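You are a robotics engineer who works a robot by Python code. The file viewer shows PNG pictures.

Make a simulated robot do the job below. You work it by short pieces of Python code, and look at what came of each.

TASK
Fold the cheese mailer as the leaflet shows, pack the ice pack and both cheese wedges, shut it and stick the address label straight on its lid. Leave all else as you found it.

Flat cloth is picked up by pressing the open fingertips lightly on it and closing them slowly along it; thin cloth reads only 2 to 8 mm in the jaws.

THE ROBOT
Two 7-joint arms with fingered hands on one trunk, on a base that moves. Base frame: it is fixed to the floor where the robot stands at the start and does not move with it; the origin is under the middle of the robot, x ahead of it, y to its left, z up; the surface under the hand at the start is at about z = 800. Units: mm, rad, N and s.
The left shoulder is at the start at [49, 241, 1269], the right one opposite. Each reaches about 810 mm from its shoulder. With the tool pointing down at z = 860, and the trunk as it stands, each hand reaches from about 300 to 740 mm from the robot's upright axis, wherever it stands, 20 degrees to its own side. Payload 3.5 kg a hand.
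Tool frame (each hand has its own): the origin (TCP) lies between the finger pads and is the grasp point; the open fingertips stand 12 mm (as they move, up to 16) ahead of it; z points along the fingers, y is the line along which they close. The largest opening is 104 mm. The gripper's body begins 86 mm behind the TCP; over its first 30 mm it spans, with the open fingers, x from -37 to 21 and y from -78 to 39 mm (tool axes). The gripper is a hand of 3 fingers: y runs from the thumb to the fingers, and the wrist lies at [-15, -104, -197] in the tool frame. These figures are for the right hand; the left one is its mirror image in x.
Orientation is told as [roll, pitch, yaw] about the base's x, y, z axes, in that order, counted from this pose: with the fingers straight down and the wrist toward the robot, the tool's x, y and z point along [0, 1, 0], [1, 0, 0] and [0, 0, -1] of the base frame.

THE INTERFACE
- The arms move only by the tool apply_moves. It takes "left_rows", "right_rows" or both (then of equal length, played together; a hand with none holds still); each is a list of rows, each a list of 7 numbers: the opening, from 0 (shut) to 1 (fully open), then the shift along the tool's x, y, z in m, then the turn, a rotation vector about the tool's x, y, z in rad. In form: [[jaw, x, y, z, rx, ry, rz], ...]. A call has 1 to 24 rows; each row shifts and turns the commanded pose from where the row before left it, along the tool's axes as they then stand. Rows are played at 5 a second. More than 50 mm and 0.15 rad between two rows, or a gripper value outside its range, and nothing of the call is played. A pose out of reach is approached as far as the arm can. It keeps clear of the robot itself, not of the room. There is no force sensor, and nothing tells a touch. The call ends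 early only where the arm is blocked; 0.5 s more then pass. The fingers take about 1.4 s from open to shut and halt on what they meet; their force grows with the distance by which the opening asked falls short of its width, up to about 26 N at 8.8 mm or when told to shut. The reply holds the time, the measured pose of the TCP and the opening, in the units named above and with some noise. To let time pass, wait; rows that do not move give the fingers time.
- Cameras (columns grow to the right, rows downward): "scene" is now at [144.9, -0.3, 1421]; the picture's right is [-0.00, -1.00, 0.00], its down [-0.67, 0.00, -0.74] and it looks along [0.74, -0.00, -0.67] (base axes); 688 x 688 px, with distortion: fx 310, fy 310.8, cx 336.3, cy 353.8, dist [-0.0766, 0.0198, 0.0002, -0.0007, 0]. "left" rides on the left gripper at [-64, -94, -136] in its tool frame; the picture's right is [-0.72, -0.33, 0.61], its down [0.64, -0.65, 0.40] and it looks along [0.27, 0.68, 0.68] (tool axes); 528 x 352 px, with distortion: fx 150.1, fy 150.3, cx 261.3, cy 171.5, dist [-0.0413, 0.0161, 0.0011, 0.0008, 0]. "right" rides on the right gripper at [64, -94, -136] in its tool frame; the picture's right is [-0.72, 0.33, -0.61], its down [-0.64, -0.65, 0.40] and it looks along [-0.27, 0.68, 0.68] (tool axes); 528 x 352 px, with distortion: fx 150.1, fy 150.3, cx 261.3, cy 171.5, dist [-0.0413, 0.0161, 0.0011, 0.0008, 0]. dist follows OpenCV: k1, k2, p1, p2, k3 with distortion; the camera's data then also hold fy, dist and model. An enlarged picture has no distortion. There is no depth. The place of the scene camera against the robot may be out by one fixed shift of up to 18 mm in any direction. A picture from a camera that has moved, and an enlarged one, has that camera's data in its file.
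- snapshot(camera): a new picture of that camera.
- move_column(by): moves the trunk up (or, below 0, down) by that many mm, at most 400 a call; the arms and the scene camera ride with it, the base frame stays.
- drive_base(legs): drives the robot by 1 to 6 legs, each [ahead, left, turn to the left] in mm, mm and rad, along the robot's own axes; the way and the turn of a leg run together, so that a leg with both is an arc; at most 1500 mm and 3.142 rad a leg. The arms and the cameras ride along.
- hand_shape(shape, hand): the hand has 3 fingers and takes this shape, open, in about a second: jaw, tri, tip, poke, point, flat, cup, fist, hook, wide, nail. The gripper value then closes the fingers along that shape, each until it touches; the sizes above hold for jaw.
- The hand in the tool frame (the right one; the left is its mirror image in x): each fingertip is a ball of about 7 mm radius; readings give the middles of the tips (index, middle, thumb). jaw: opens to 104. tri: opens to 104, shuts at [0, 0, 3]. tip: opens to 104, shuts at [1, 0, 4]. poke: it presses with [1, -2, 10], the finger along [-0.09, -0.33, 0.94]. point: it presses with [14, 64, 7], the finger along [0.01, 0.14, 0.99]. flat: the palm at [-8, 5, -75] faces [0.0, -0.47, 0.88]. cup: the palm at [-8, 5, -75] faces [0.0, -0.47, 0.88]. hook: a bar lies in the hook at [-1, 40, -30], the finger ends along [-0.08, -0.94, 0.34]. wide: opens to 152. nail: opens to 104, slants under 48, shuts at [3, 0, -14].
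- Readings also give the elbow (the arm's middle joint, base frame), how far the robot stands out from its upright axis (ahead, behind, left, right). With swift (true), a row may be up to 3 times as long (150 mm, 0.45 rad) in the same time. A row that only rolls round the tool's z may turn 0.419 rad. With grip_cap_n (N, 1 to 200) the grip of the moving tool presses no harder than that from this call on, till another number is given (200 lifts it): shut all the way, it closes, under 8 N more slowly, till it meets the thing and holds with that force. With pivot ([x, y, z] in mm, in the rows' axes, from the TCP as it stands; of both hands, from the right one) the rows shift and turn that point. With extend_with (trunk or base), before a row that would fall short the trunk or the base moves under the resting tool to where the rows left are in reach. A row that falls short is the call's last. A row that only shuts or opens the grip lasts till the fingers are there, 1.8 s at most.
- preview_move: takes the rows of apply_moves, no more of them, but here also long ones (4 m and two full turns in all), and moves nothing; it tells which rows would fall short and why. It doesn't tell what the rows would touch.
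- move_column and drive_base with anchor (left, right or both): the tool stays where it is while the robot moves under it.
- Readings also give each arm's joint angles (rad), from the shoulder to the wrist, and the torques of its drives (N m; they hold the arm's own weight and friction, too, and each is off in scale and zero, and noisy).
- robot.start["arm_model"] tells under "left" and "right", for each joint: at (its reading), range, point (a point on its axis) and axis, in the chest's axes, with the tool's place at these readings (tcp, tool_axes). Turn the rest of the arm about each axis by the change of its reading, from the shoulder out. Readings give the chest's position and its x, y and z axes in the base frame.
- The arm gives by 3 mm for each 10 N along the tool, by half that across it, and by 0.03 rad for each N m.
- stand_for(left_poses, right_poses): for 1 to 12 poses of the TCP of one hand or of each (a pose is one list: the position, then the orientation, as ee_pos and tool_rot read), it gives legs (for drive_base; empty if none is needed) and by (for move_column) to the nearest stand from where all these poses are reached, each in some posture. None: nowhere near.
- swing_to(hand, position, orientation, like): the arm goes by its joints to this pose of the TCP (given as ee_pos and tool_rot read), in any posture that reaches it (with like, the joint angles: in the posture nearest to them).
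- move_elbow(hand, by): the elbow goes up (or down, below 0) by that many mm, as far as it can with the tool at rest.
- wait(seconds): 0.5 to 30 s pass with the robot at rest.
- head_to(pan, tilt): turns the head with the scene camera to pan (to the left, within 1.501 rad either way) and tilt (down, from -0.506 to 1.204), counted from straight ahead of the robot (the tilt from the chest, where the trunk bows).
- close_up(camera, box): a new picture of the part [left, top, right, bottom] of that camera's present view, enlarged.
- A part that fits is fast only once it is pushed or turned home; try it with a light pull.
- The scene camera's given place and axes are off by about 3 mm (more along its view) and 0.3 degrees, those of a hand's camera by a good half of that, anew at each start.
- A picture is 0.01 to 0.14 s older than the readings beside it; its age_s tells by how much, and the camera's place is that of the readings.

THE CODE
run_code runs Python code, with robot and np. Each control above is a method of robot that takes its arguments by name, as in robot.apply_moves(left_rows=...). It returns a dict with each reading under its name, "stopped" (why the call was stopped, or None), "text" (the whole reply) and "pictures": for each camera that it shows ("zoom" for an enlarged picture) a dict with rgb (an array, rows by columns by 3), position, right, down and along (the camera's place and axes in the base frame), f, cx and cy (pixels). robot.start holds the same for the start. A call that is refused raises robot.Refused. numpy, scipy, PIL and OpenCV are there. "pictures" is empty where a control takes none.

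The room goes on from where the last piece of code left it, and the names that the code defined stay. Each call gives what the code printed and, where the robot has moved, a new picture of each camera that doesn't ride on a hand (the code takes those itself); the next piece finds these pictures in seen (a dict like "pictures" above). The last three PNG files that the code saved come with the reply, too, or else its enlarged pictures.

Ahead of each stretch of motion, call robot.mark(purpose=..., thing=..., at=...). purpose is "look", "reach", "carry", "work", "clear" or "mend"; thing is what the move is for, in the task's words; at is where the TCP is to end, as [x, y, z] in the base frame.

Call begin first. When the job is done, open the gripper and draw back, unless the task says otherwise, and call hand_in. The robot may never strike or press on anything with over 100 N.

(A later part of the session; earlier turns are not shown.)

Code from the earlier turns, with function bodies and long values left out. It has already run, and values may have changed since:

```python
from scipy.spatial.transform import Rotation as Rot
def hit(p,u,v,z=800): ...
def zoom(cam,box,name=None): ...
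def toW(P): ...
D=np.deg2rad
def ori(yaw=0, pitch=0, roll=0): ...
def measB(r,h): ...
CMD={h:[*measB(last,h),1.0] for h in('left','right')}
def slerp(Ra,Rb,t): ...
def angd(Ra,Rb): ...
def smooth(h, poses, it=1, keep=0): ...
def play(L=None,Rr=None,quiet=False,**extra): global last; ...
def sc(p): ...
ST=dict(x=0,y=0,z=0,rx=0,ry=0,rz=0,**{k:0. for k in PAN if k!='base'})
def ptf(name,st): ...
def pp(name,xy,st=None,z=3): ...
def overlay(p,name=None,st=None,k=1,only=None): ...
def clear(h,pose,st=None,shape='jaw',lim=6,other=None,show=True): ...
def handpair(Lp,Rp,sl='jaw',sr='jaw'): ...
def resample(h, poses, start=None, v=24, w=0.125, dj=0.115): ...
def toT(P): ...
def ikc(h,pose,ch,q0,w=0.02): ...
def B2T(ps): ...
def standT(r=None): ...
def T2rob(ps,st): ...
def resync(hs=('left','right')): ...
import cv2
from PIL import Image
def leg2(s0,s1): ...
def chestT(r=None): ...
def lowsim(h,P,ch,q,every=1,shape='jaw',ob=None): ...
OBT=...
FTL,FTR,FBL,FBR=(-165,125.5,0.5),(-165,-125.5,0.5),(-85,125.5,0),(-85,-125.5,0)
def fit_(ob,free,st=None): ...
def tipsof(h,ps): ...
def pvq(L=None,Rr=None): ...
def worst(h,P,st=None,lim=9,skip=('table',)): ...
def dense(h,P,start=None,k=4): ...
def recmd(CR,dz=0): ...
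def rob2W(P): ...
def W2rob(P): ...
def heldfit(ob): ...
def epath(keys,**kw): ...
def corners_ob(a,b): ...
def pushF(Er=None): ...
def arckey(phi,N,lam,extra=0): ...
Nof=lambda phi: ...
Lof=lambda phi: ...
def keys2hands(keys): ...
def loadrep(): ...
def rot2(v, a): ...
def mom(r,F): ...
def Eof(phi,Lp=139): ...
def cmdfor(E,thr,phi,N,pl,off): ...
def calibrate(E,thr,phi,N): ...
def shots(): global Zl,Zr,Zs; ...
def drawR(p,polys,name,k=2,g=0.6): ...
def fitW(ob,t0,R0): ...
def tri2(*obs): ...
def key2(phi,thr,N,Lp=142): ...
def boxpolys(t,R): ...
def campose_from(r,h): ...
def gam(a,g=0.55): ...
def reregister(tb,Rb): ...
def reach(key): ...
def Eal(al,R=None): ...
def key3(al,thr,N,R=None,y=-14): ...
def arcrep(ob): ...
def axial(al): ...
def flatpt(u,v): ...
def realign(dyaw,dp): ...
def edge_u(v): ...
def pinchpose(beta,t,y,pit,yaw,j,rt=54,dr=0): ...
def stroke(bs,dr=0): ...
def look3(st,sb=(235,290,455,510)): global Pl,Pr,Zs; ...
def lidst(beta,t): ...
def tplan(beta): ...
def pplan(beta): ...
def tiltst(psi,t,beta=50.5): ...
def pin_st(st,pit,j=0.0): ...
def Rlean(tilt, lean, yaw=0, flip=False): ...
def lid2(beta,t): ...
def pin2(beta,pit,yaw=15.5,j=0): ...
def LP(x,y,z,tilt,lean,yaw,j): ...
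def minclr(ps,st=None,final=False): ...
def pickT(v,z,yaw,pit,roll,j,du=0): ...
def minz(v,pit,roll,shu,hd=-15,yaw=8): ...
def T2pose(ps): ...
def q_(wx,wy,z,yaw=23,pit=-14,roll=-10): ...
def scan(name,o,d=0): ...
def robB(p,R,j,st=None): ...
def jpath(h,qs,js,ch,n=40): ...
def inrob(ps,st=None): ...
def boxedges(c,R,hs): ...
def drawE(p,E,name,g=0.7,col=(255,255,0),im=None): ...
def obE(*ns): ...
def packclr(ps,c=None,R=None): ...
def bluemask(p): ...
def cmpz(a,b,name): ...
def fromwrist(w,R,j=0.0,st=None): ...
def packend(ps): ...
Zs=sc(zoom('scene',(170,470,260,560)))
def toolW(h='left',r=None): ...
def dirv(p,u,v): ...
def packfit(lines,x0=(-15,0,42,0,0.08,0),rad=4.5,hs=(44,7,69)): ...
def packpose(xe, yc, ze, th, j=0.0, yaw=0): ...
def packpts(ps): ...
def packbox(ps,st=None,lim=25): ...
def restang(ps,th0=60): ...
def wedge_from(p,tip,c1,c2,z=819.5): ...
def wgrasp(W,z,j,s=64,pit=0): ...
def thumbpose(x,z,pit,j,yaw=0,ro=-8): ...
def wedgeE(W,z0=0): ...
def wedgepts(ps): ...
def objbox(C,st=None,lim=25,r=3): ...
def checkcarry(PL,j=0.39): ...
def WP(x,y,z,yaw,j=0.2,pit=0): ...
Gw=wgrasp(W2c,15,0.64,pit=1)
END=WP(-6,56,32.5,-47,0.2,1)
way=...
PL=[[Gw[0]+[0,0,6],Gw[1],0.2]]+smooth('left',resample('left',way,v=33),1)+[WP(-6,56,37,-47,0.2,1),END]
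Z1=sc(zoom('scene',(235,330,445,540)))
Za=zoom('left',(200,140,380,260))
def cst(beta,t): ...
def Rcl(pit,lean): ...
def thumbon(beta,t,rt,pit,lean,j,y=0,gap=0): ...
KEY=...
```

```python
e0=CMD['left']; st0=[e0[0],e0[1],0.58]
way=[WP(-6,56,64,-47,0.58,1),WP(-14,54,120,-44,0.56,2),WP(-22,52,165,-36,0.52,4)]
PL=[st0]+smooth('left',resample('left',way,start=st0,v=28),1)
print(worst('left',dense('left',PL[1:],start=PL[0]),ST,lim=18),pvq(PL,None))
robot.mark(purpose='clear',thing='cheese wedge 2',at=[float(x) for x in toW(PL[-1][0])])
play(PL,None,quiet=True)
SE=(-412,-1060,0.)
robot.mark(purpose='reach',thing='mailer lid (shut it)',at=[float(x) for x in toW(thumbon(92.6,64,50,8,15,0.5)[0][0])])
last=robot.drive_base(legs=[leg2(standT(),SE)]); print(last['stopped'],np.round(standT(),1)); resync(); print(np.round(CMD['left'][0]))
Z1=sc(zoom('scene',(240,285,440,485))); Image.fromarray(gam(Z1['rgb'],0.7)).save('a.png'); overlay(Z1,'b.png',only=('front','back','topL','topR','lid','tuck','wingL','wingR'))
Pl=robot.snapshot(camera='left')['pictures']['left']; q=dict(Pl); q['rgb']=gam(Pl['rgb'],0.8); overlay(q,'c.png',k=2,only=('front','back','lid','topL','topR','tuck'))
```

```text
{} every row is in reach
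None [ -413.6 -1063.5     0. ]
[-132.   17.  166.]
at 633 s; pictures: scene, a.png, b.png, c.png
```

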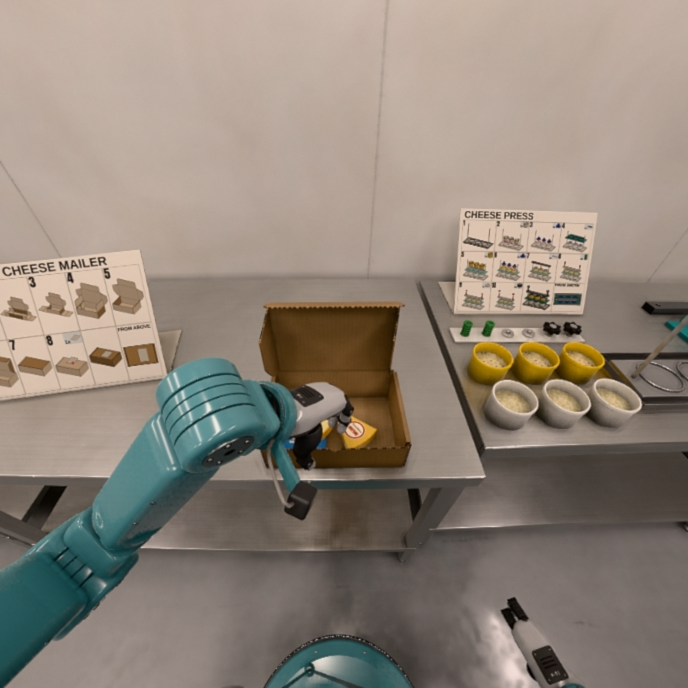

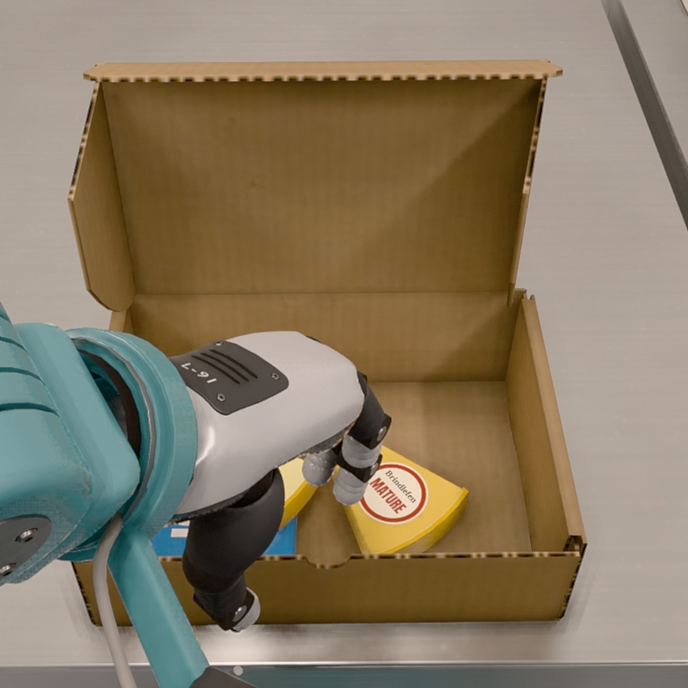

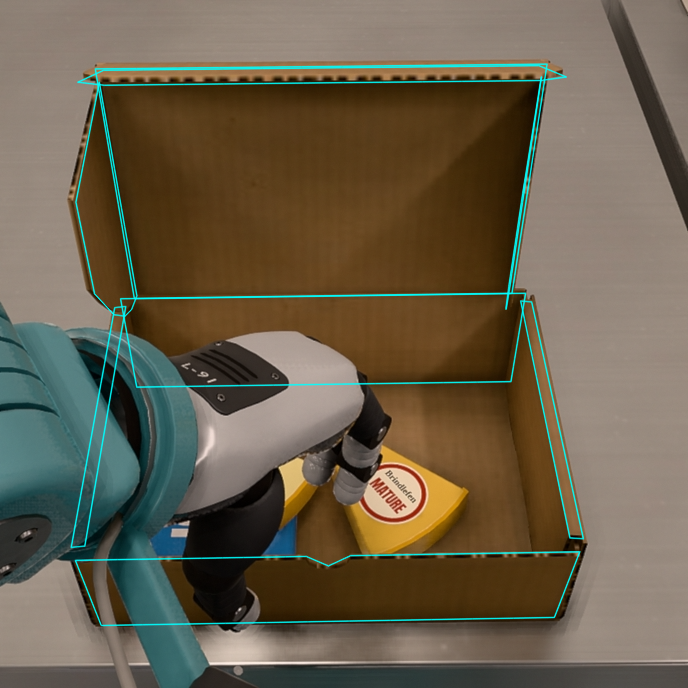

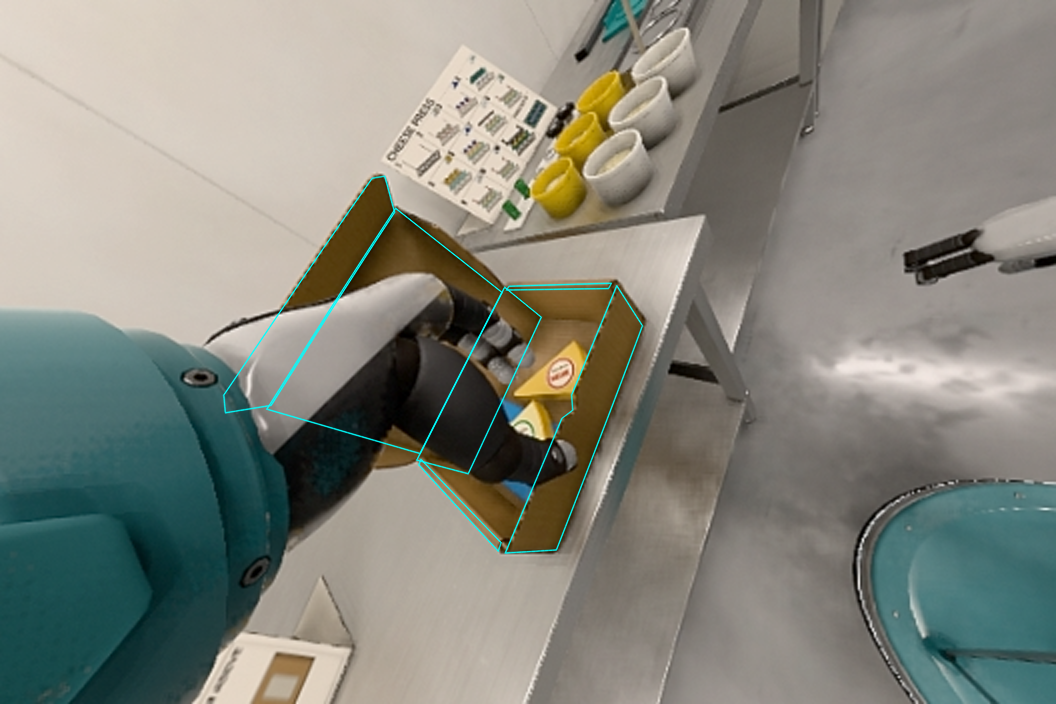

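```python
KB=[92.7,80,65,50,38,29,24,20]; KT=[64,72,81,91,99,104,103,100]; KR=[52,51,49,47,45,43,42,42]; KP=[20,21,24,30,37,44,47,48]
def kp(b,gap=0,j=0.5,dt=0):
    f=lambda K:float(np.interp(-b,-np.array(KB),K)); return thumbon(b,f(KT)+dt,f(KR),f(KP),15,j,gap=gap)
a0=kp(92.7,gap=9)[0]
way=[[np.array([-95,14,250.]),slerp(CMD['left'][1],a0[1],0.6),0.5],[np.array([-30,6,318.]),Rcl(24,15),0.5],[np.array([50,2,334.]),Rcl(21,15),0.5],[a0[0]+[0,0,14],a0[1],0.5]]
AP=smooth('left',resample('left',way,v=32),1)+[a0,kp(92.7,gap=2)[0]]
print(len(AP),worst('left',dense('left',AP[:-2]),ST,lim=22))
bs=[91,88.5,85,81,76.5,72,67.5,64]; CL=[kp(b) for b in bs]
print([np.round(x[0][0])[[0,2]].tolist() for x in CL]); print(worst('left',[x[0] for x in CL],[x[1] for x in CL],lim=12))
PL=AP+[x[0] for x in CL]; print(len(PL),pvq(PL,None))
_=lowsim('left',[B2T(x) for x in PL],chestT(),last['left_joint angles'],every=4,ob={'leaf':OBT['leaf']})
```

```text
13 {'ttip-tuck': 18.1}
[[79.0, 292.0], [70.0, 289.0], [58.0, 284.0], [44.0, 277.0], [30.0, 268.0], [17.0, 259.0], [5.0, 249.0], [-3.0, 240.0]]
{'thumb-tuck': 3.7, 'ttip-tuck': 0.0}
21 every row is in reach
0 [ 0.72  0.22 -0.72  2.34  0.37 -1.84  0.54] 0.0 el [-162. -776.  964.] {}
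4 [ 0.88  0.08 -0.67  2.3   0.13 -1.91  0.75] 0.0 el [-124. -816.  994.] {}
8 [ 1.06  0.01 -0.58  1.93  0.11 -1.73  0.76] 0.0 el [ -90. -836. 1040.] {}
12 [ 1.06  0.01 -0.56  1.7   0.13 -1.53  0.73] 0.0 el [ -89. -835. 1040.] {}
16 [ 0.95  0.04 -0.61  1.9   0.07 -1.6   0.78] 0.0 el [-109. -827. 1011.] {}
20 [ 0.77  0.1  -0.71  2.11 -0.07 -1.58  0.84] 0.0 el [-148. -810.  971.] {}
at 633 s; pictures: scene
```

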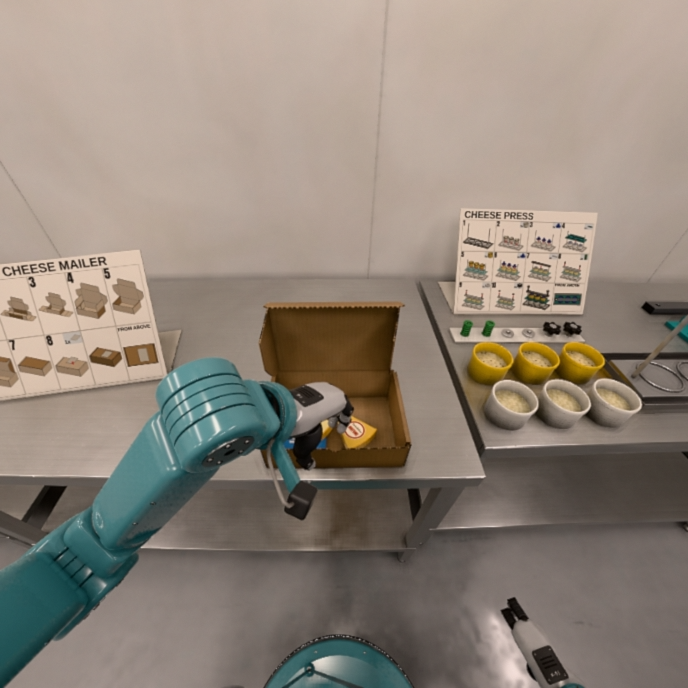

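```python
def kp2(b,j=0.5): return kp(b,j=j,dt=float(np.interp(b,[50,92.7],[0,4])))
bs=[92.5,90,86,81.5,77,72,67.5,64]; CL=[kp2(b) for b in bs]
robot.mark(purpose='reach',thing='mailer lid (shut it)',at=[float(x) for x in toW(AP[-1][0])])
play(AP,None,quiet=True)
Pl0=zoom('left',(170,90,440,270))
robot.mark(purpose='work',thing='mailer lid (shut it)',at=[float(x) for x in toW(kp(20)[0][0])])
play([x[0] for x in CL],None)
def look2(st,sb=(235,285,455,505),lb=(140,70,500,310)):
    global Zs,Pl
    Zs=sc(zoom('scene',sb)); q=dict(Zs); q['rgb']=gam(Zs['rgb'],0.75); overlay(q,'b.png',st=st,only=('lid','tuck','topL','topR','front'))
    Pl=zoom('left',lb); q=dict(Pl); q['rgb']=gam(Pl['rgb'],0.7); overlay(q,'a.png',st=st,k=2,only=('tuck','lid','front'))
look2(CL[-1][1])
```

```text
left tcp [ -3.88   0.09 240.6 ] err [-0.83 -0.56  1.41] rot err deg [-0.17  0.22  0.07] gap 53.0 q [ 1.04  0.33 -0.99  2.1   0.12 -1.57  1.21]
right tcp [-325.83 -354.57 -234.3 ] err [-0.45 -0.04 -0.1 ] rot err deg [0. 0. 0.] gap 40.8 q [-0.52  0.52 -0.33  1.39  1.12  0.36 -0.94]
at 639 s; pictures: scene, b.png, a.png
```

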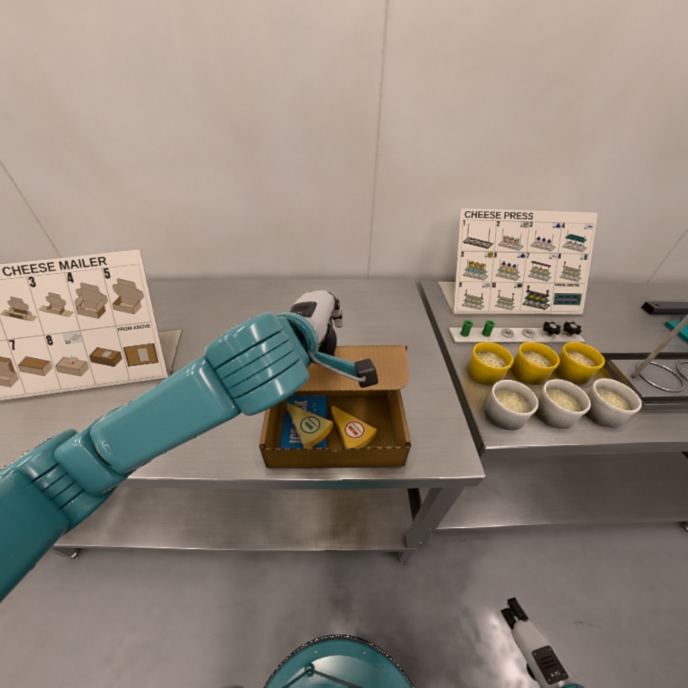

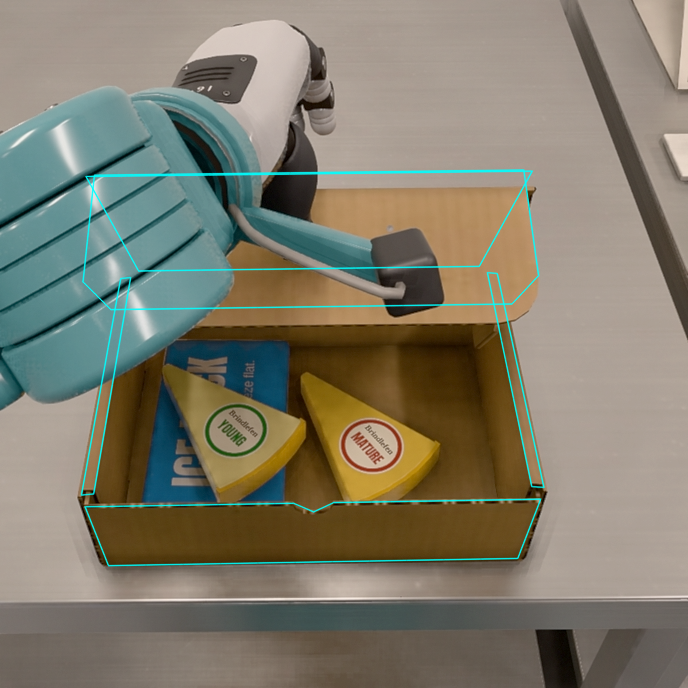

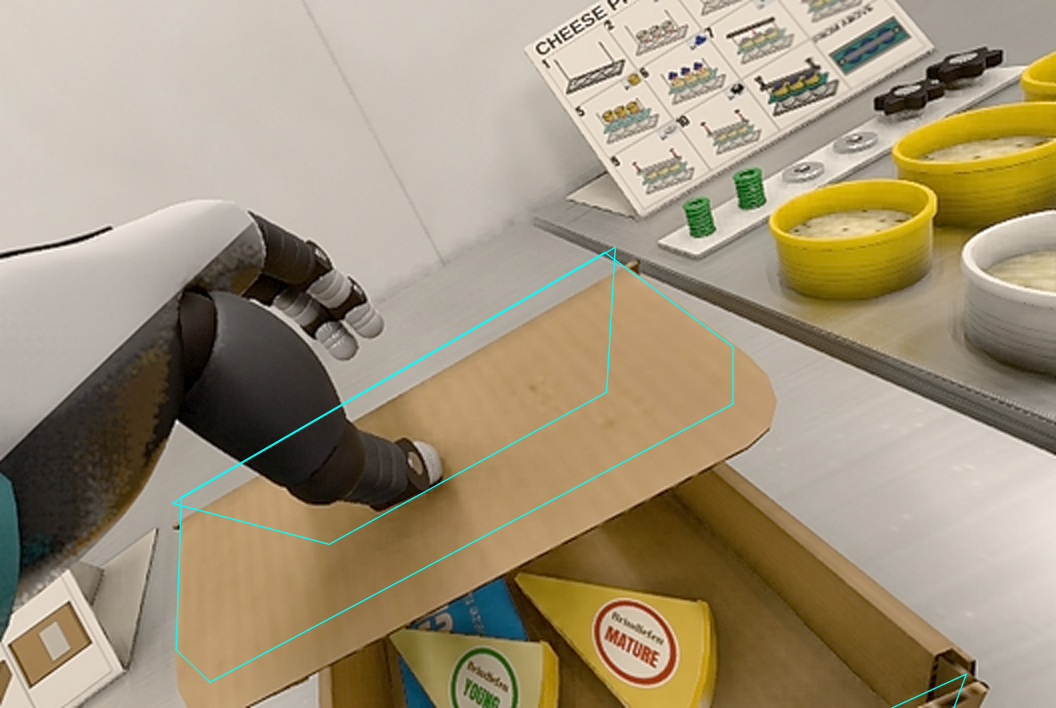

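```python
def h2(u,v): return (u+0.5)/2-0.5,(v+0.5)/2-0.5
ob=[((Zs,535,187),'lid',(331,-117,1.5)),((Zs,508,322),'tuck',(407,-96,1.5)),((Pl,*h2(637,262)),'lid',(331,-117,1.5)),((Pl,*h2(176,528)),'lid',(331,117,1.5)),((Pl,*h2(768,434)),'tuck',(407,-96,1.5)),
    ((Zs,541,501),'front',FTR),((Zs,85,508),'front',FTL),((Zs,108,566),'front',FBL),((Zs,521,560),'front',FBR)]
S1=dict(CL[-1][1]); fit_(ob,['lid','tuck','x','y','rz','z'],S1); print('beta',180-S1['back']-S1['lid'])
def thumbrt(st):
    pm,Rm=measB(last,'left'); T_=np.array(last['left_fingertips'])@Rm.T+pm; Rt,tt=ptf('tuck',st); Rl,tl=ptf('lid',st)
    print('thumb on tuck',np.round((T_[2]-tt)@Rt-[331,0,0],1),'fingers on lid',np.round((T_[:2]-tl)@Rl-[167,0,0],1).tolist())
thumbrt(S1); look2(S1)
Zc=zoom('left',(200,230,320,350)); Image.fromarray(gam(Zc['rgb'],0.6)).save('c.png')
```

```text
{'lid': 33.3, 'tuck': 75.6, 'x': 1.5, 'y': -0.5, 'rz': -0.0, 'z': 0.6} res [1.39 2.24 1.08 1.52 0.24 0.66 0.18 0.78 1.43]
beta 59.24099091425488
thumb on tuck [40.3 -0.2 -8.3] fingers on lid [[177.0, -7.0, -30.6], [172.2, 10.9, -30.0]]
at 639 s; pictures: b.png, a.png, c.png
```

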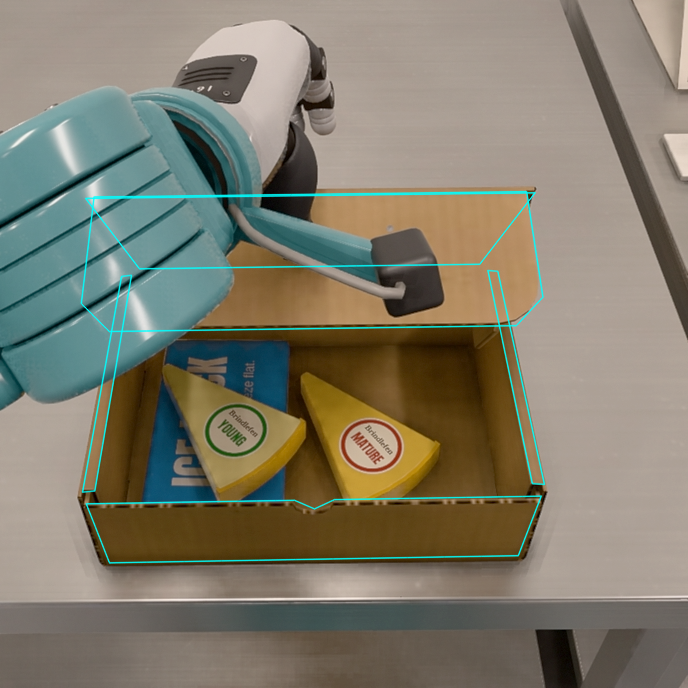

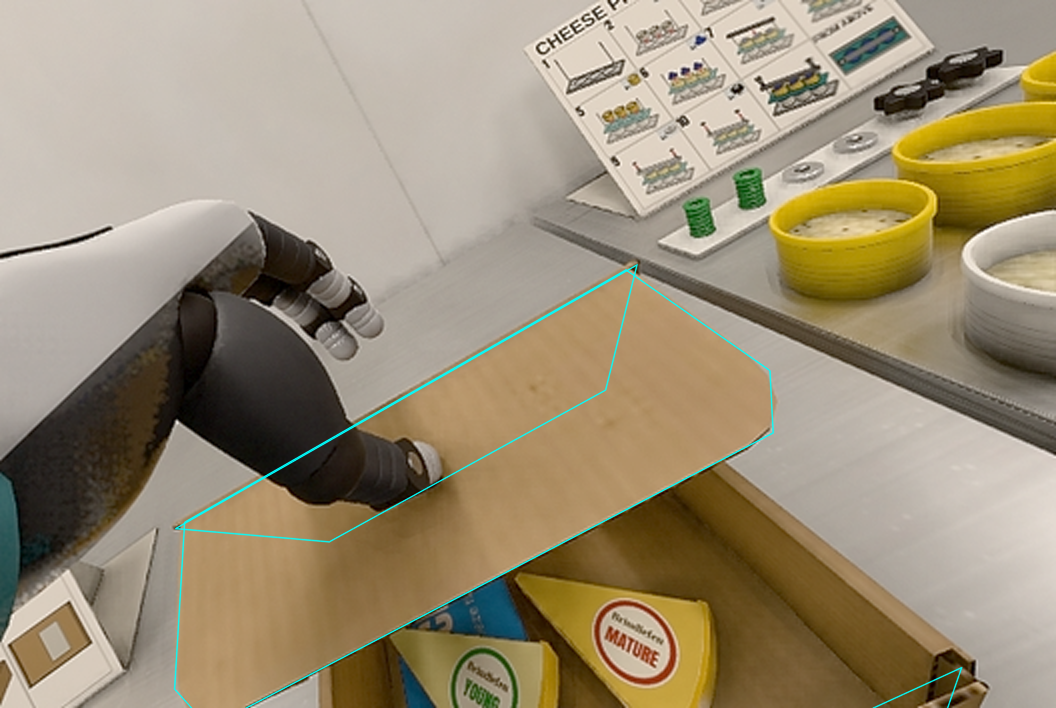

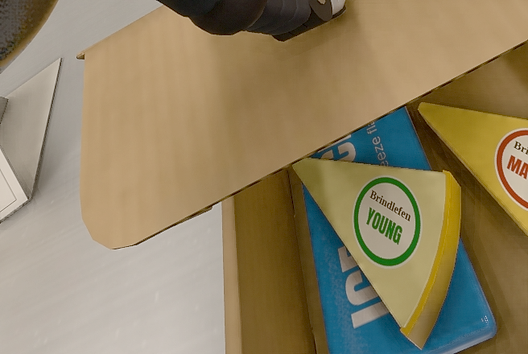

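```python
ST.update(x=0.8,y=-0.3,z=0.6)
KB=[59.2,50,42,35,29,24,20]; KT=[75.6,85,93,99.5,104,104,101]; KR=[40.3,39.5,38.5,37.5,36.5,36,36]; KP=[24.4,28,32,36,40,43,45]
def kp(b,j=0.5,dt=0,gap=1.0):
    f=lambda K:float(np.interp(-b,-np.array(KB),K)); return thumbon(b,f(KT)+dt,f(KR),f(KP),15,j,gap=gap)
print(np.round(kp(59.2)[0][0],1),np.round(CMD['left'][0],1),np.round(measB(last,'left')[0],1))
off=CMD['left'][0]-kp(59.2)[0][0]
CL=[kp(b) for b in (56,52,48,44,40,37,35)]
PL=[[x[0][0]+off,x[0][1],0.5] for x in CL]
print(worst('left',PL,[x[1] for x in CL],lim=20),pvq(PL,None))
play(PL,None)
look2(CL[-1][1]); thumbrt(CL[-1][1])
```

```text
[ -6.7   0.3 238.8] [ -3.    0.6 239.2] [ -3.9   0.1 240.6]
{'thumb-tuck': 2.5, 'ttip-tuck': -2.1, 'mtip-lid': 16.7, 'itip-lid': 18.3} every row is in reach
left tcp [-41.93  -0.44 170.  ] err [-1.15 -1.09 -0.3 ] rot err deg [ 0.04  0.36 -0.06] gap 52.1 q [ 0.81  0.42 -1.22  2.19 -0.36 -1.41  1.36]
right tcp [-325.96 -354.63 -234.3 ] err [-0.58 -0.09 -0.1 ] rot err deg [0. 0. 0.] gap 40.8 q [-0.52  0.52 -0.32  1.4   1.12  0.36 -0.94]
thumb on tuck [36.9 -0.7 -7.5] fingers on lid [[144.2, -7.8, -24.3], [139.6, 10.0, -22.7]]
at 641 s; pictures: scene, b.png, a.png
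```

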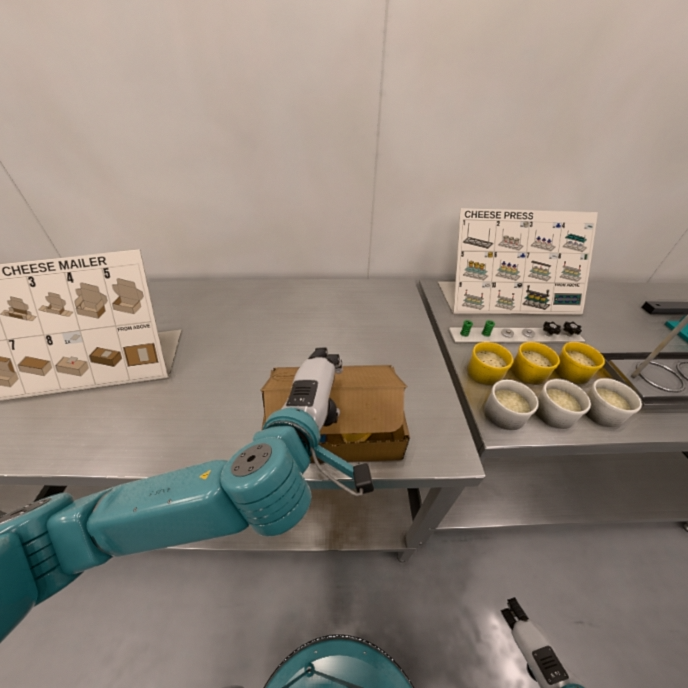

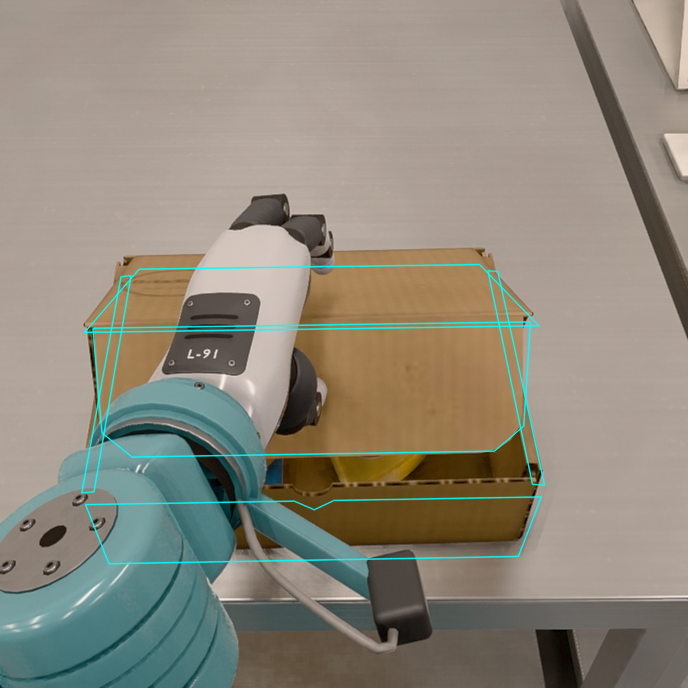

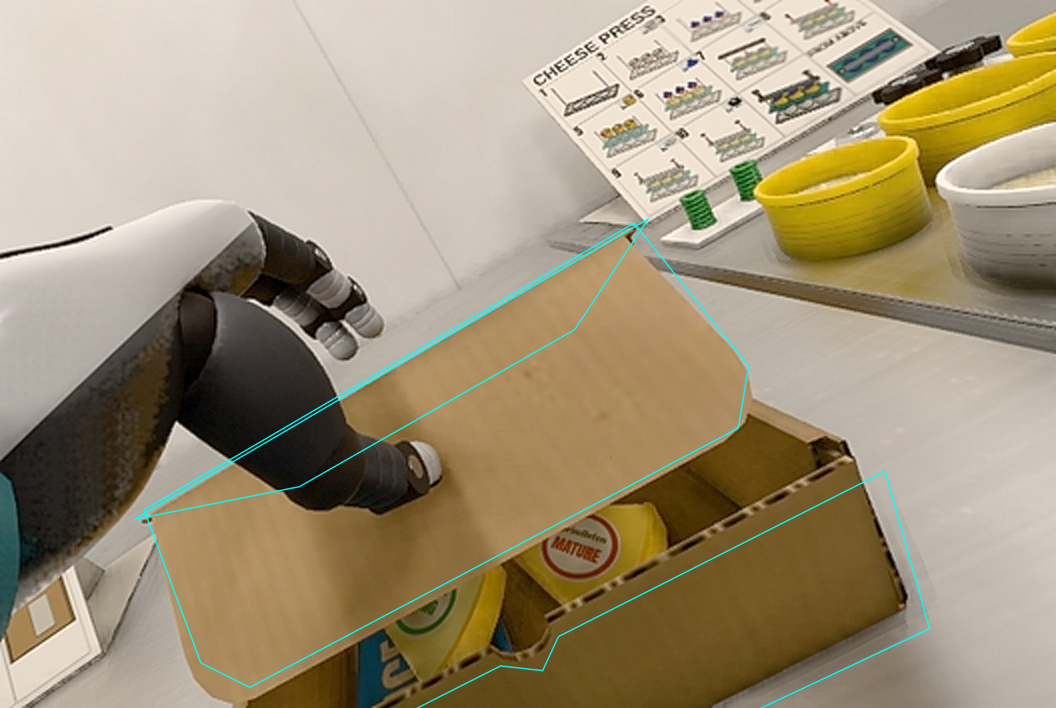

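```python
ob=[((Zs,533,320),'lid',(331,-117,1.5)),((Zs,83,324),'lid',(331,117,1.5)),((Zs,497,451),'tuck',(407,-96,1.5)),((Pl,*h2(632,235)),'lid',(331,-117,1.5)),((Pl,*h2(146,521)),'lid',(331,117,1.5)),((Pl,*h2(742,428)),'tuck',(407,-96,1.5)),
    ((Zs,537,479),'front',FTR),((Zs,519,541),'front',FBR),((Pl,*h2(849,457)),'front',FTR),((Pl,*h2(899,611)),'front',FBR),((Zs,123,258),'back',(167,126,0)),((Zs,485,249),'back',(167,-126,0)),((Zs,314,494),'front',(-154,0,1.5)),((Pl,*h2(528,657)),'front',(-154,0,1.5))]
S1=dict(CL[-1][1],x=15); fit_(ob,['lid','tuck','x','y','rz','z','back'],S1); print('beta',180-S1['back']-S1['lid']); thumbrt(S1); look2(S1)
print('tip',np.round(pp('tuck',[(407,0,0)],S1),1),'front top',np.round(pp('front',[(-165,30,3)],S1),1))
```

```text
{'lid': 59.5, 'tuck': 87.1, 'x': 11.2, 'y': 1.3, 'rz': 1.0, 'z': -0.7, 'back': 87.4} res [2.32 2.69 3.48 2.43 1.54 1.31 1.32 2.81 0.36 1.16 0.15 0.62 1.15 3.75]
beta 33.10667838527999
thumb on tuck [ 37.7  -0.9 -10.2] fingers on lid [[153.0, -8.9, -24.3], [148.2, 8.9, -22.7]]
tip [-83.3  -0.4 111.7] front top [-78.7  29.7  80.7]
at 641 s; pictures: b.png, a.png
```

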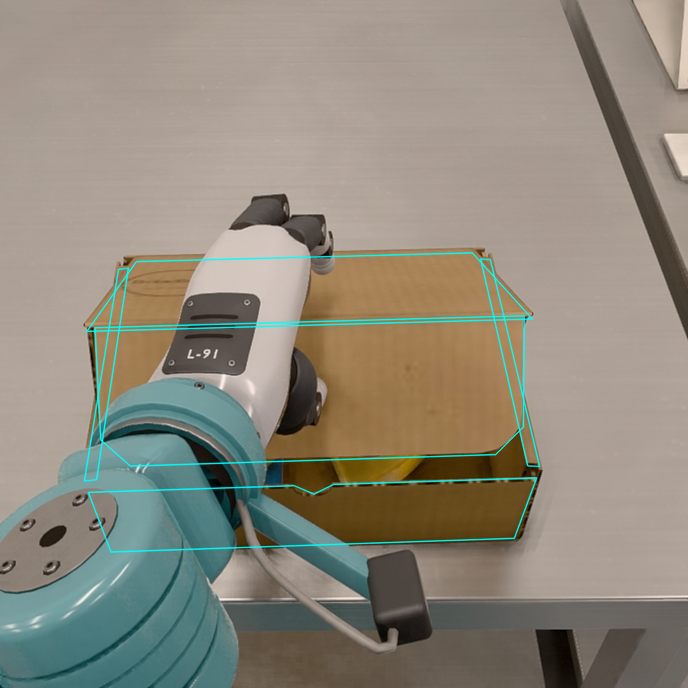

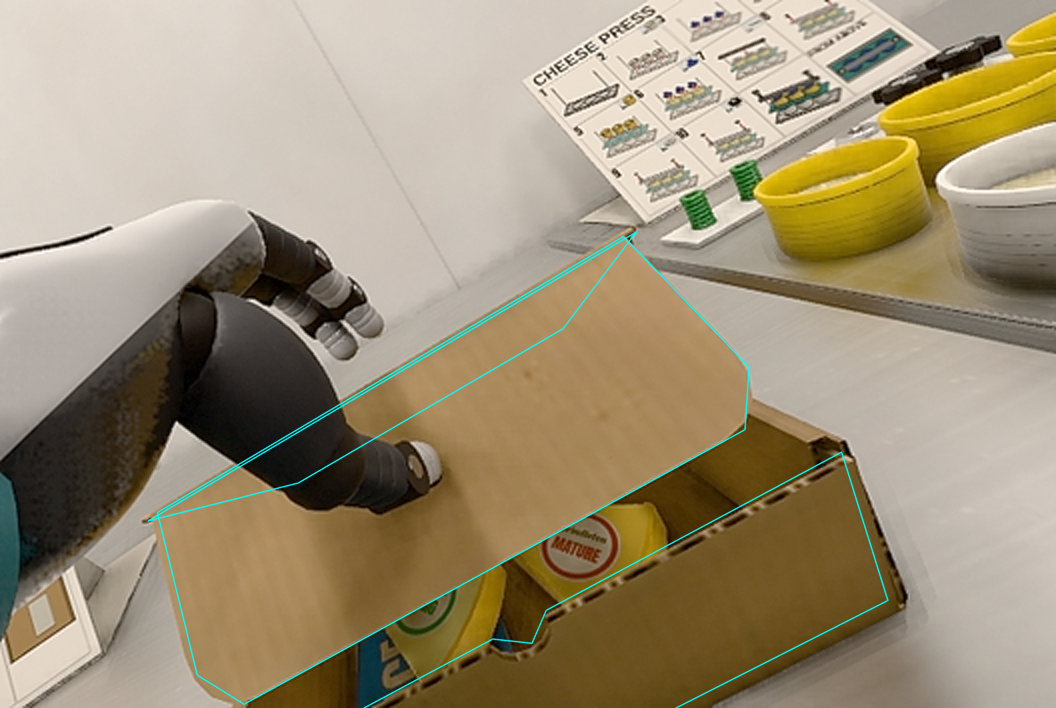

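```python
sp=sc(seen['scene']) if 'scene' in seen else None
S0=sc(robot.snapshot(camera='scene')['pictures']['scene'])
print('bowls',[np.round(toT(hit(S0,u,v,860))).tolist() for u,v in ((487,393),(510,412),(468,353),(640,395))], 'edge',[np.round(toT(hit(S0,u,v,800))).tolist() for u,v in ((484,477),(486,445),(680,440))])
Zr=sc(zoom('scene',(355,350,445,470))); q=dict(Zr); q['rgb']=gam(Zr['rgb'],0.7); overlay(q,'a.png',st=S1,only=('topR','front','lid'))
Zq=zoom('left',(360,215,470,290)); q=dict(Zq); q['rgb']=gam(Zq['rgb'],0.7); overlay(q,'b.png',st=S1,k=2,only=('topR','front'))
```

```text
bowls [[168.0, -1367.0, 60.0], [119.0, -1397.0, 60.0], [290.0, -1364.0, 60.0], [158.0, -1707.0, 60.0]] edge [[16.0, -1329.0, 0.0], [83.0, -1356.0, 0.0], [84.0, -1785.0, 0.0]]
at 641 s; pictures: a.png, b.png
```

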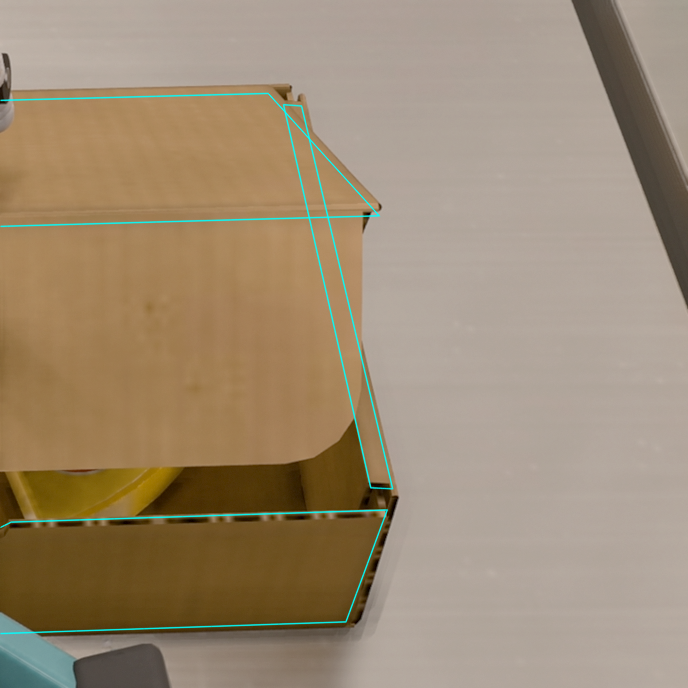

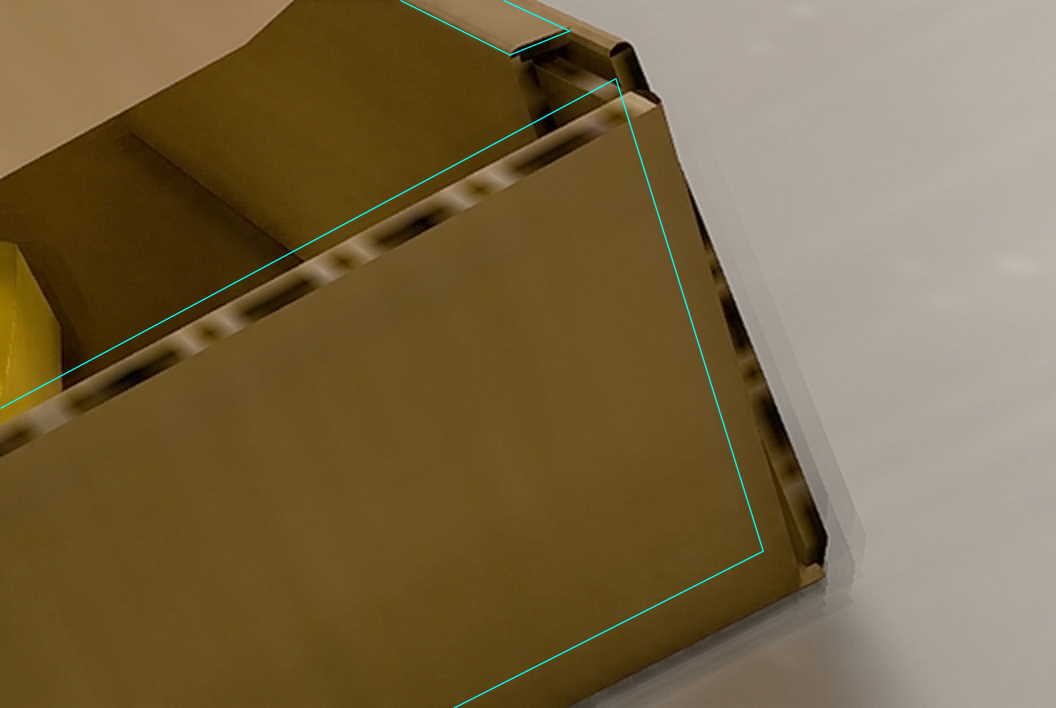

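```python
ch=chestT(); qR=np.array(last['right_joint angles'])
OBR={'top':([10,-1330,-50],[700,5,0]),'rtop':([75,-2500,-50],[700,-1352,0]),'bowls':([110,-1800,0],[340,-1360,70])}
top=pp('topR',[(-5,-213.5,0)],S1); print('wall top',np.round(top,1))
JP=0.7; Rp_=ori(91,24,0); tipm=np.array([-2.5,7+52*JP,3.7])
def pin(dz,dy=0): return [top+np.array([0,-0.7+dy,7+dz])-Rp_@tipm,Rp_,JP]
print(clear('right',pin(0),S1,lim=25,other=CMD['left'],show=False))
qP,e=ikc('right',B2T(pin(22,-10)),ch,[0.6,0.7,-0.8,1.3,0.0,-0.9,-0.6]); print(np.round(qP,2),e)
qa=np.array([-0.55,0.75,-0.35,2.0,0.7,0.1,-0.8]); qb=np.array([0.1,1.0,-0.65,2.0,0.0,-0.55,-0.5])
JR=jpath('right',[qR,qa,qb,qP],[0.4,0.5,0.65,JP],ch); JR[-1]=pin(22,-10)
print([inrob(x).tolist() for x in JR[3::4]])
P=resample('right',JR,v=44,w=0.135); print(len(P),pvq(None,P),worst('right',dense('right',P),S1,lim=25),min(handpair(CMD['left'],x) for x in P))
_=lowsim('right',[B2T(x) for x in P],ch,qR,every=2,ob=OBR)
```

```text
wall top [   8.4 -124.6   83.8]
{'middle-lid': 11.0, 'index-feR': 16.7, 'middle-feR': 23.3, 'mtip-feR': 18.2, 'itip-feR': 11.9, 'middle-beR': 20.1, 'mtip-beR': 14.6, 'itip-beR': 23.9, 'index-sideR': 7.4, 'middle-sideR': 7.6, 'mtip-sideR': 1.9, 'itip-sideR': 2.3, 'index-topR': 5.7, 'middle-topR': 5.8, 'mtip-topR': -0.2, 'itip-topR': 0.3, 'index-inR': 7.2, 'middle-inR': 7.3, 'mtip-inR': 1.2, 'itip-inR': 1.7, 'index-wingR': 13.7, 'middle-wingR': 9.8, 'mtip-wingR': 10.5, 'itip-wingR': 13.0, 'hands': 126.6}
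[ 0.9   0.29 -0.16  1.01  1.4  -1.72 -1.43] 0.1
[[277.0, -262.0, 674.0], [305.0, -199.0, 743.0], [343.0, -196.0, 758.0], [421.0, -266.0, 765.0], [499.0, -354.0, 808.0], [551.0, -434.0, 859.0], [571.0, -483.0, 884.0], [571.0, -467.0, 867.0], [565.0, -351.0, 842.0], [546.0, -162.0, 899.0]]
34 every row is in reach {'mtip-sideR': 20.6, 'itip-sideR': 20.9, 'itip-topR': 20.6, 'mtip-topR': 20.3, 'mtip-inR': 24.2, 'itip-inR': 24.6, 'middle-lid': 16.7, 'index-wingR': 18.7, 'middle-wingR': 15.5, 'mtip-wingR': 15.5, 'itip-wingR': 18.0, 'index-lid': 24.2, 'mtip-lid': 20.8} (np.float64(130.2), np.str_('itip'), np.str_('middle'))
0 [-0.55  0.57 -0.33  1.52  1.1   0.35 -0.95] 0.0 el [ -488. -1459.   981.] {}
2 [-0.57  0.67 -0.36  1.75  1.05  0.3  -0.98] 0.0 el [ -483. -1483.   998.] {}
4 [-0.55  0.77 -0.39  1.95  1.    0.19 -1.03] 0.0 el [ -468. -1504.  1008.] {}
6 [-0.48  0.81 -0.39  2.07  0.93 -0.   -1.11] 0.0 el [ -450. -1513.  1007.] {}
8 [-0.39  0.78 -0.35  2.1   0.8  -0.24 -1.17] 0.0 el [ -433. -1509.   994.] {'top': ('mtip', 56)}
10 [-0.28  0.73 -0.29  2.07  0.63 -0.43 -1.2 ] 0.0 el [ -414. -1499.   978.] {'top': ('mtip', 10)}
12 [-0.17  0.68 -0.22  2.02  0.43 -0.59 -1.22] 0.0 el [ -390. -1487.   963.] {'top': ('middle', -8), 'rtop': ('mtip', 35)}
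14 [-0.04  0.62 -0.16  1.95  0.24 -0.71 -1.21] 0.0 el [ -361. -1474.   950.] {'top': ('middle', 13), 'rtop': ('index', -7), 'bowls': ('mtip', -3)}
16 [ 0.12  0.56 -0.11  1.86  0.06 -0.84 -1.19] 0.0 el [ -321. -1460.   942.] {'rtop': ('itip', 13), 'bowls': ('middle', -8)}
18 [ 0.34  0.51 -0.09  1.72 -0.06 -1.06 -1.15] 0.0 el [ -265. -1448.   946.] {'rtop': ('itip', 45), 'bowls': ('index', -8)}
20 [ 0.53  0.46 -0.08  1.57 -0.   -1.3  -1.16] 0.0 el [ -216. -1435.   961.] {'rtop': ('itip', 41), 'bowls': ('index', -8)}
22 [ 0.65  0.41 -0.06  1.45  0.14 -1.48 -1.2 ] 0.0 el [ -184. -1421.   973.] {'rtop': ('itip', 24), 'bowls': ('middle', -8)}
24 [ 0.73  0.35 -0.02  1.35  0.3  -1.61 -1.26] 0.0 el [ -163. -1406.   982.] {'rtop': ('itip', 14), 'bowls': ('middle', -8)}
26 [ 0.79  0.29  0.03  1.26  0.46 -1.7  -1.32] 0.0 el [ -147. -1390.   989.] {'top': ('itip', 43), 'rtop': ('itip', 15), 'bowls': ('thumb', -8)}
28 [ 0.83  0.23  0.09  1.19  0.61 -1.78 -1.38] 0.0 el [ -136. -1374.   995.] {'top': ('itip', 30), 'rtop': ('mtip', 44), 'bowls': ('thumb', -8)}
30 [ 0.87  0.16  0.15  1.12  0.76 -1.85 -1.44] 0.0 el [ -127. -1357.   999.] {'top': ('ttip', 51), 'rtop': ('ttip', 51), 'bowls': ('thumb', 9)}
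32 [ 0.9   0.1   0.22  1.05  0.9  -1.91 -1.49] 0.0 el [ -120. -1341.  1003.] {'top': ('ttip', 62), 'bowls': ('thumb', 59)}
33 [ 0.91  0.07  0.26  1.01  0.97 -1.93 -1.53] 0.0 el [ -116. -1332.  1006.] {}
at 641 s; pictures: scene
```

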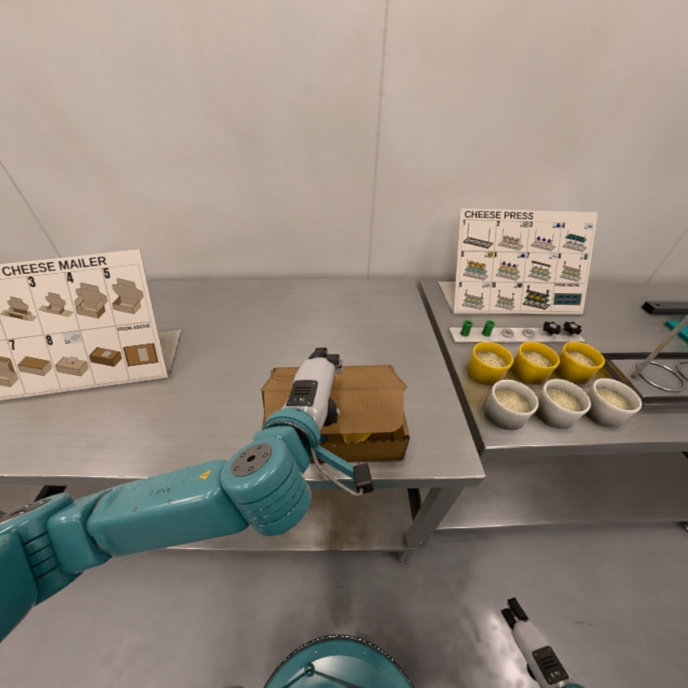

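```python
R0=CMD['right'][1]; print(np.round(np.degrees(angd(R0,Rp_))))
def rb(p,R,j): x=robB(p,np.eye(3),j); return [x[0],R,j]
Rmid=ori(45,50,0)
way=[rb((285,-300,700),slerp(R0,Rmid,0.45),0.45),rb((345,-235,850),slerp(R0,Rmid,0.9),0.55),rb((430,-195,935),slerp(Rmid,Rp_,0.35),0.62),rb((515,-180,935),slerp(Rmid,Rp_,0.8),JP),pin(22,-10)]
P=smooth('right',resample('right',way,v=40,w=0.13),2); print(len(P),pvq(None,P),worst('right',dense('right',P),S1,lim=20),min(handpair(CMD['left'],x) for x in P))
_=lowsim('right',[B2T(x) for x in P],ch,qR,every=1,ob=OBR)
```

```text
83.0
17 every row is in reach {'middle-lid': 16.7, 'middle-wingR': 15.5, 'mtip-wingR': 15.5, 'itip-wingR': 18.0, 'index-wingR': 18.7} (np.float64(130.2), np.str_('itip'), np.str_('middle'))
0 [-0.55  0.62 -0.35  1.52  1.11  0.36 -0.88] 0.0 el [ -485. -1470.   988.] {}
1 [-0.57  0.73 -0.38  1.63  1.1   0.37 -0.79] 0.0 el [ -476. -1496.  1005.] {}
2 [-0.57  0.84 -0.41  1.72  1.08  0.4  -0.69] 0.0 el [ -462. -1521.  1022.] {}
3 [-0.55  0.95 -0.45  1.79  1.05  0.43 -0.59] 0.0 el [ -445. -1541.  1040.] {}
4 [-0.53  1.05 -0.47  1.86  1.02  0.46 -0.5 ] 0.0 el [ -428. -1557.  1056.] {}
5 [-0.5   1.13 -0.49  1.93  0.98  0.49 -0.41] 0.0 el [ -411. -1570.  1071.] {}
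6 [-0.46  1.2  -0.51  1.98  0.94  0.52 -0.32] 0.0 el [ -395. -1580.  1085.] {'top': ('mtip', 66)}
7 [-0.39  1.27 -0.53  2.03  0.9   0.53 -0.22] 0.0 el [ -378. -1587.  1097.] {'top': ('mtip', 66)}
8 [-0.28  1.32 -0.56  2.06  0.82  0.5  -0.08] 0.0 el [ -361. -1592.  1108.] {}
9 [-0.07  1.36 -0.65  2.08  0.66  0.43  0.16] 0.0 el [ -341. -1594.  1117.] {}
10 [ 0.27  1.37 -0.84  2.06  0.34  0.37  0.56] 0.1 el [ -317. -1594.  1122.] {}
11 [ 0.65  1.33 -1.08  1.99 -0.04  0.4   1.01] 0.1 el [ -289. -1591.  1124.] {}
12 [ 0.93  1.25 -1.25  1.88 -0.32  0.51  1.33] 0.0 el [ -256. -1582.  1123.] {}
13 [ 1.1   1.15 -1.33  1.72 -0.47  0.66  1.5 ] 0.0 el [ -220. -1567.  1121.] {}
14 [ 1.21  1.01 -1.39  1.53 -0.56  0.82  1.56] 0.0 el [ -183. -1544.  1119.] {}
15 [ 1.29  0.85 -1.42  1.3  -0.6   0.99  1.55] 0.0 el [ -145. -1512.  1115.] {}
16 [ 1.33  0.66 -1.46  1.01 -0.64  1.18  1.49] 0.0 el [ -108. -1467.  1111.] {}
at 641 s; pictures: scene
```

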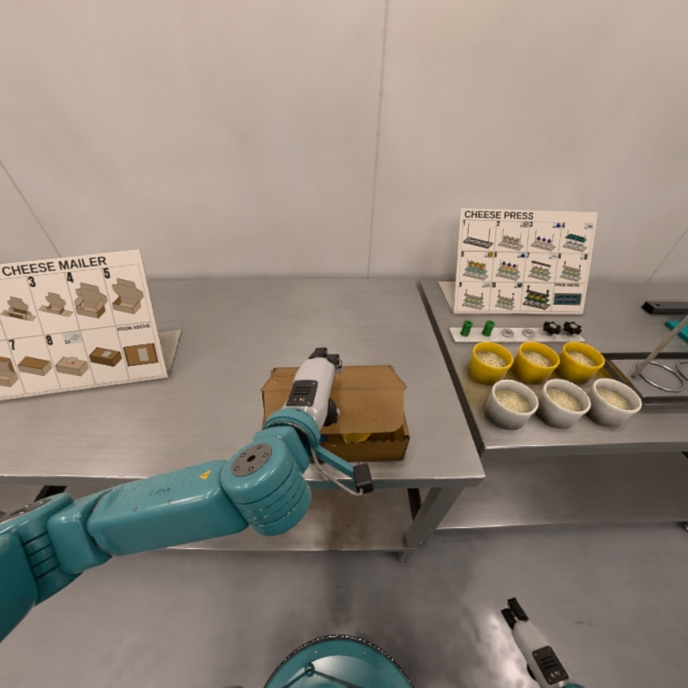

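```python
robot.mark(purpose='reach',thing='cheese mailer (hold it still)',at=[float(x) for x in toW(pin(0)[0])])
play(None,P)
Pr=zoom('right',(110,90,400,283)); q=dict(Pr); q['rgb']=gam(Pr['rgb'],0.7); overlay(q,'c.png',st=S1,k=2,only=('topR','front','lid','tuck','sideR'))
Image.fromarray(cv2.resize(gam(Pr['rgb'],0.7),None,fx=2,fy=2,interpolation=cv2.INTER_CUBIC)).save('a.png')
Zr=sc(zoom('scene',(345,345,465,465))); q=dict(Zr); q['rgb']=gam(Zr['rgb'],0.7); overlay(q,'b.png',st=S1,only=('topR','front','lid'))
```

```text
left tcp [-41.41  -0.22 170.3 ] err [-0.63 -0.87  0.  ] rot err deg [ 0.08  0.42 -0.2 ] gap 52.3 q [ 0.81  0.42 -1.22  2.19 -0.36 -1.41  1.36]
right tcp [   2.84 -177.45   98.  ] err [-3.82 -1.   -0.52] rot err deg [0.   0.16 0.48] gap 71.0 q [ 1.28  0.66 -1.35  1.   -0.72  1.22  1.52]
at 645 s; pictures: scene, c.png, a.png, b.png
```

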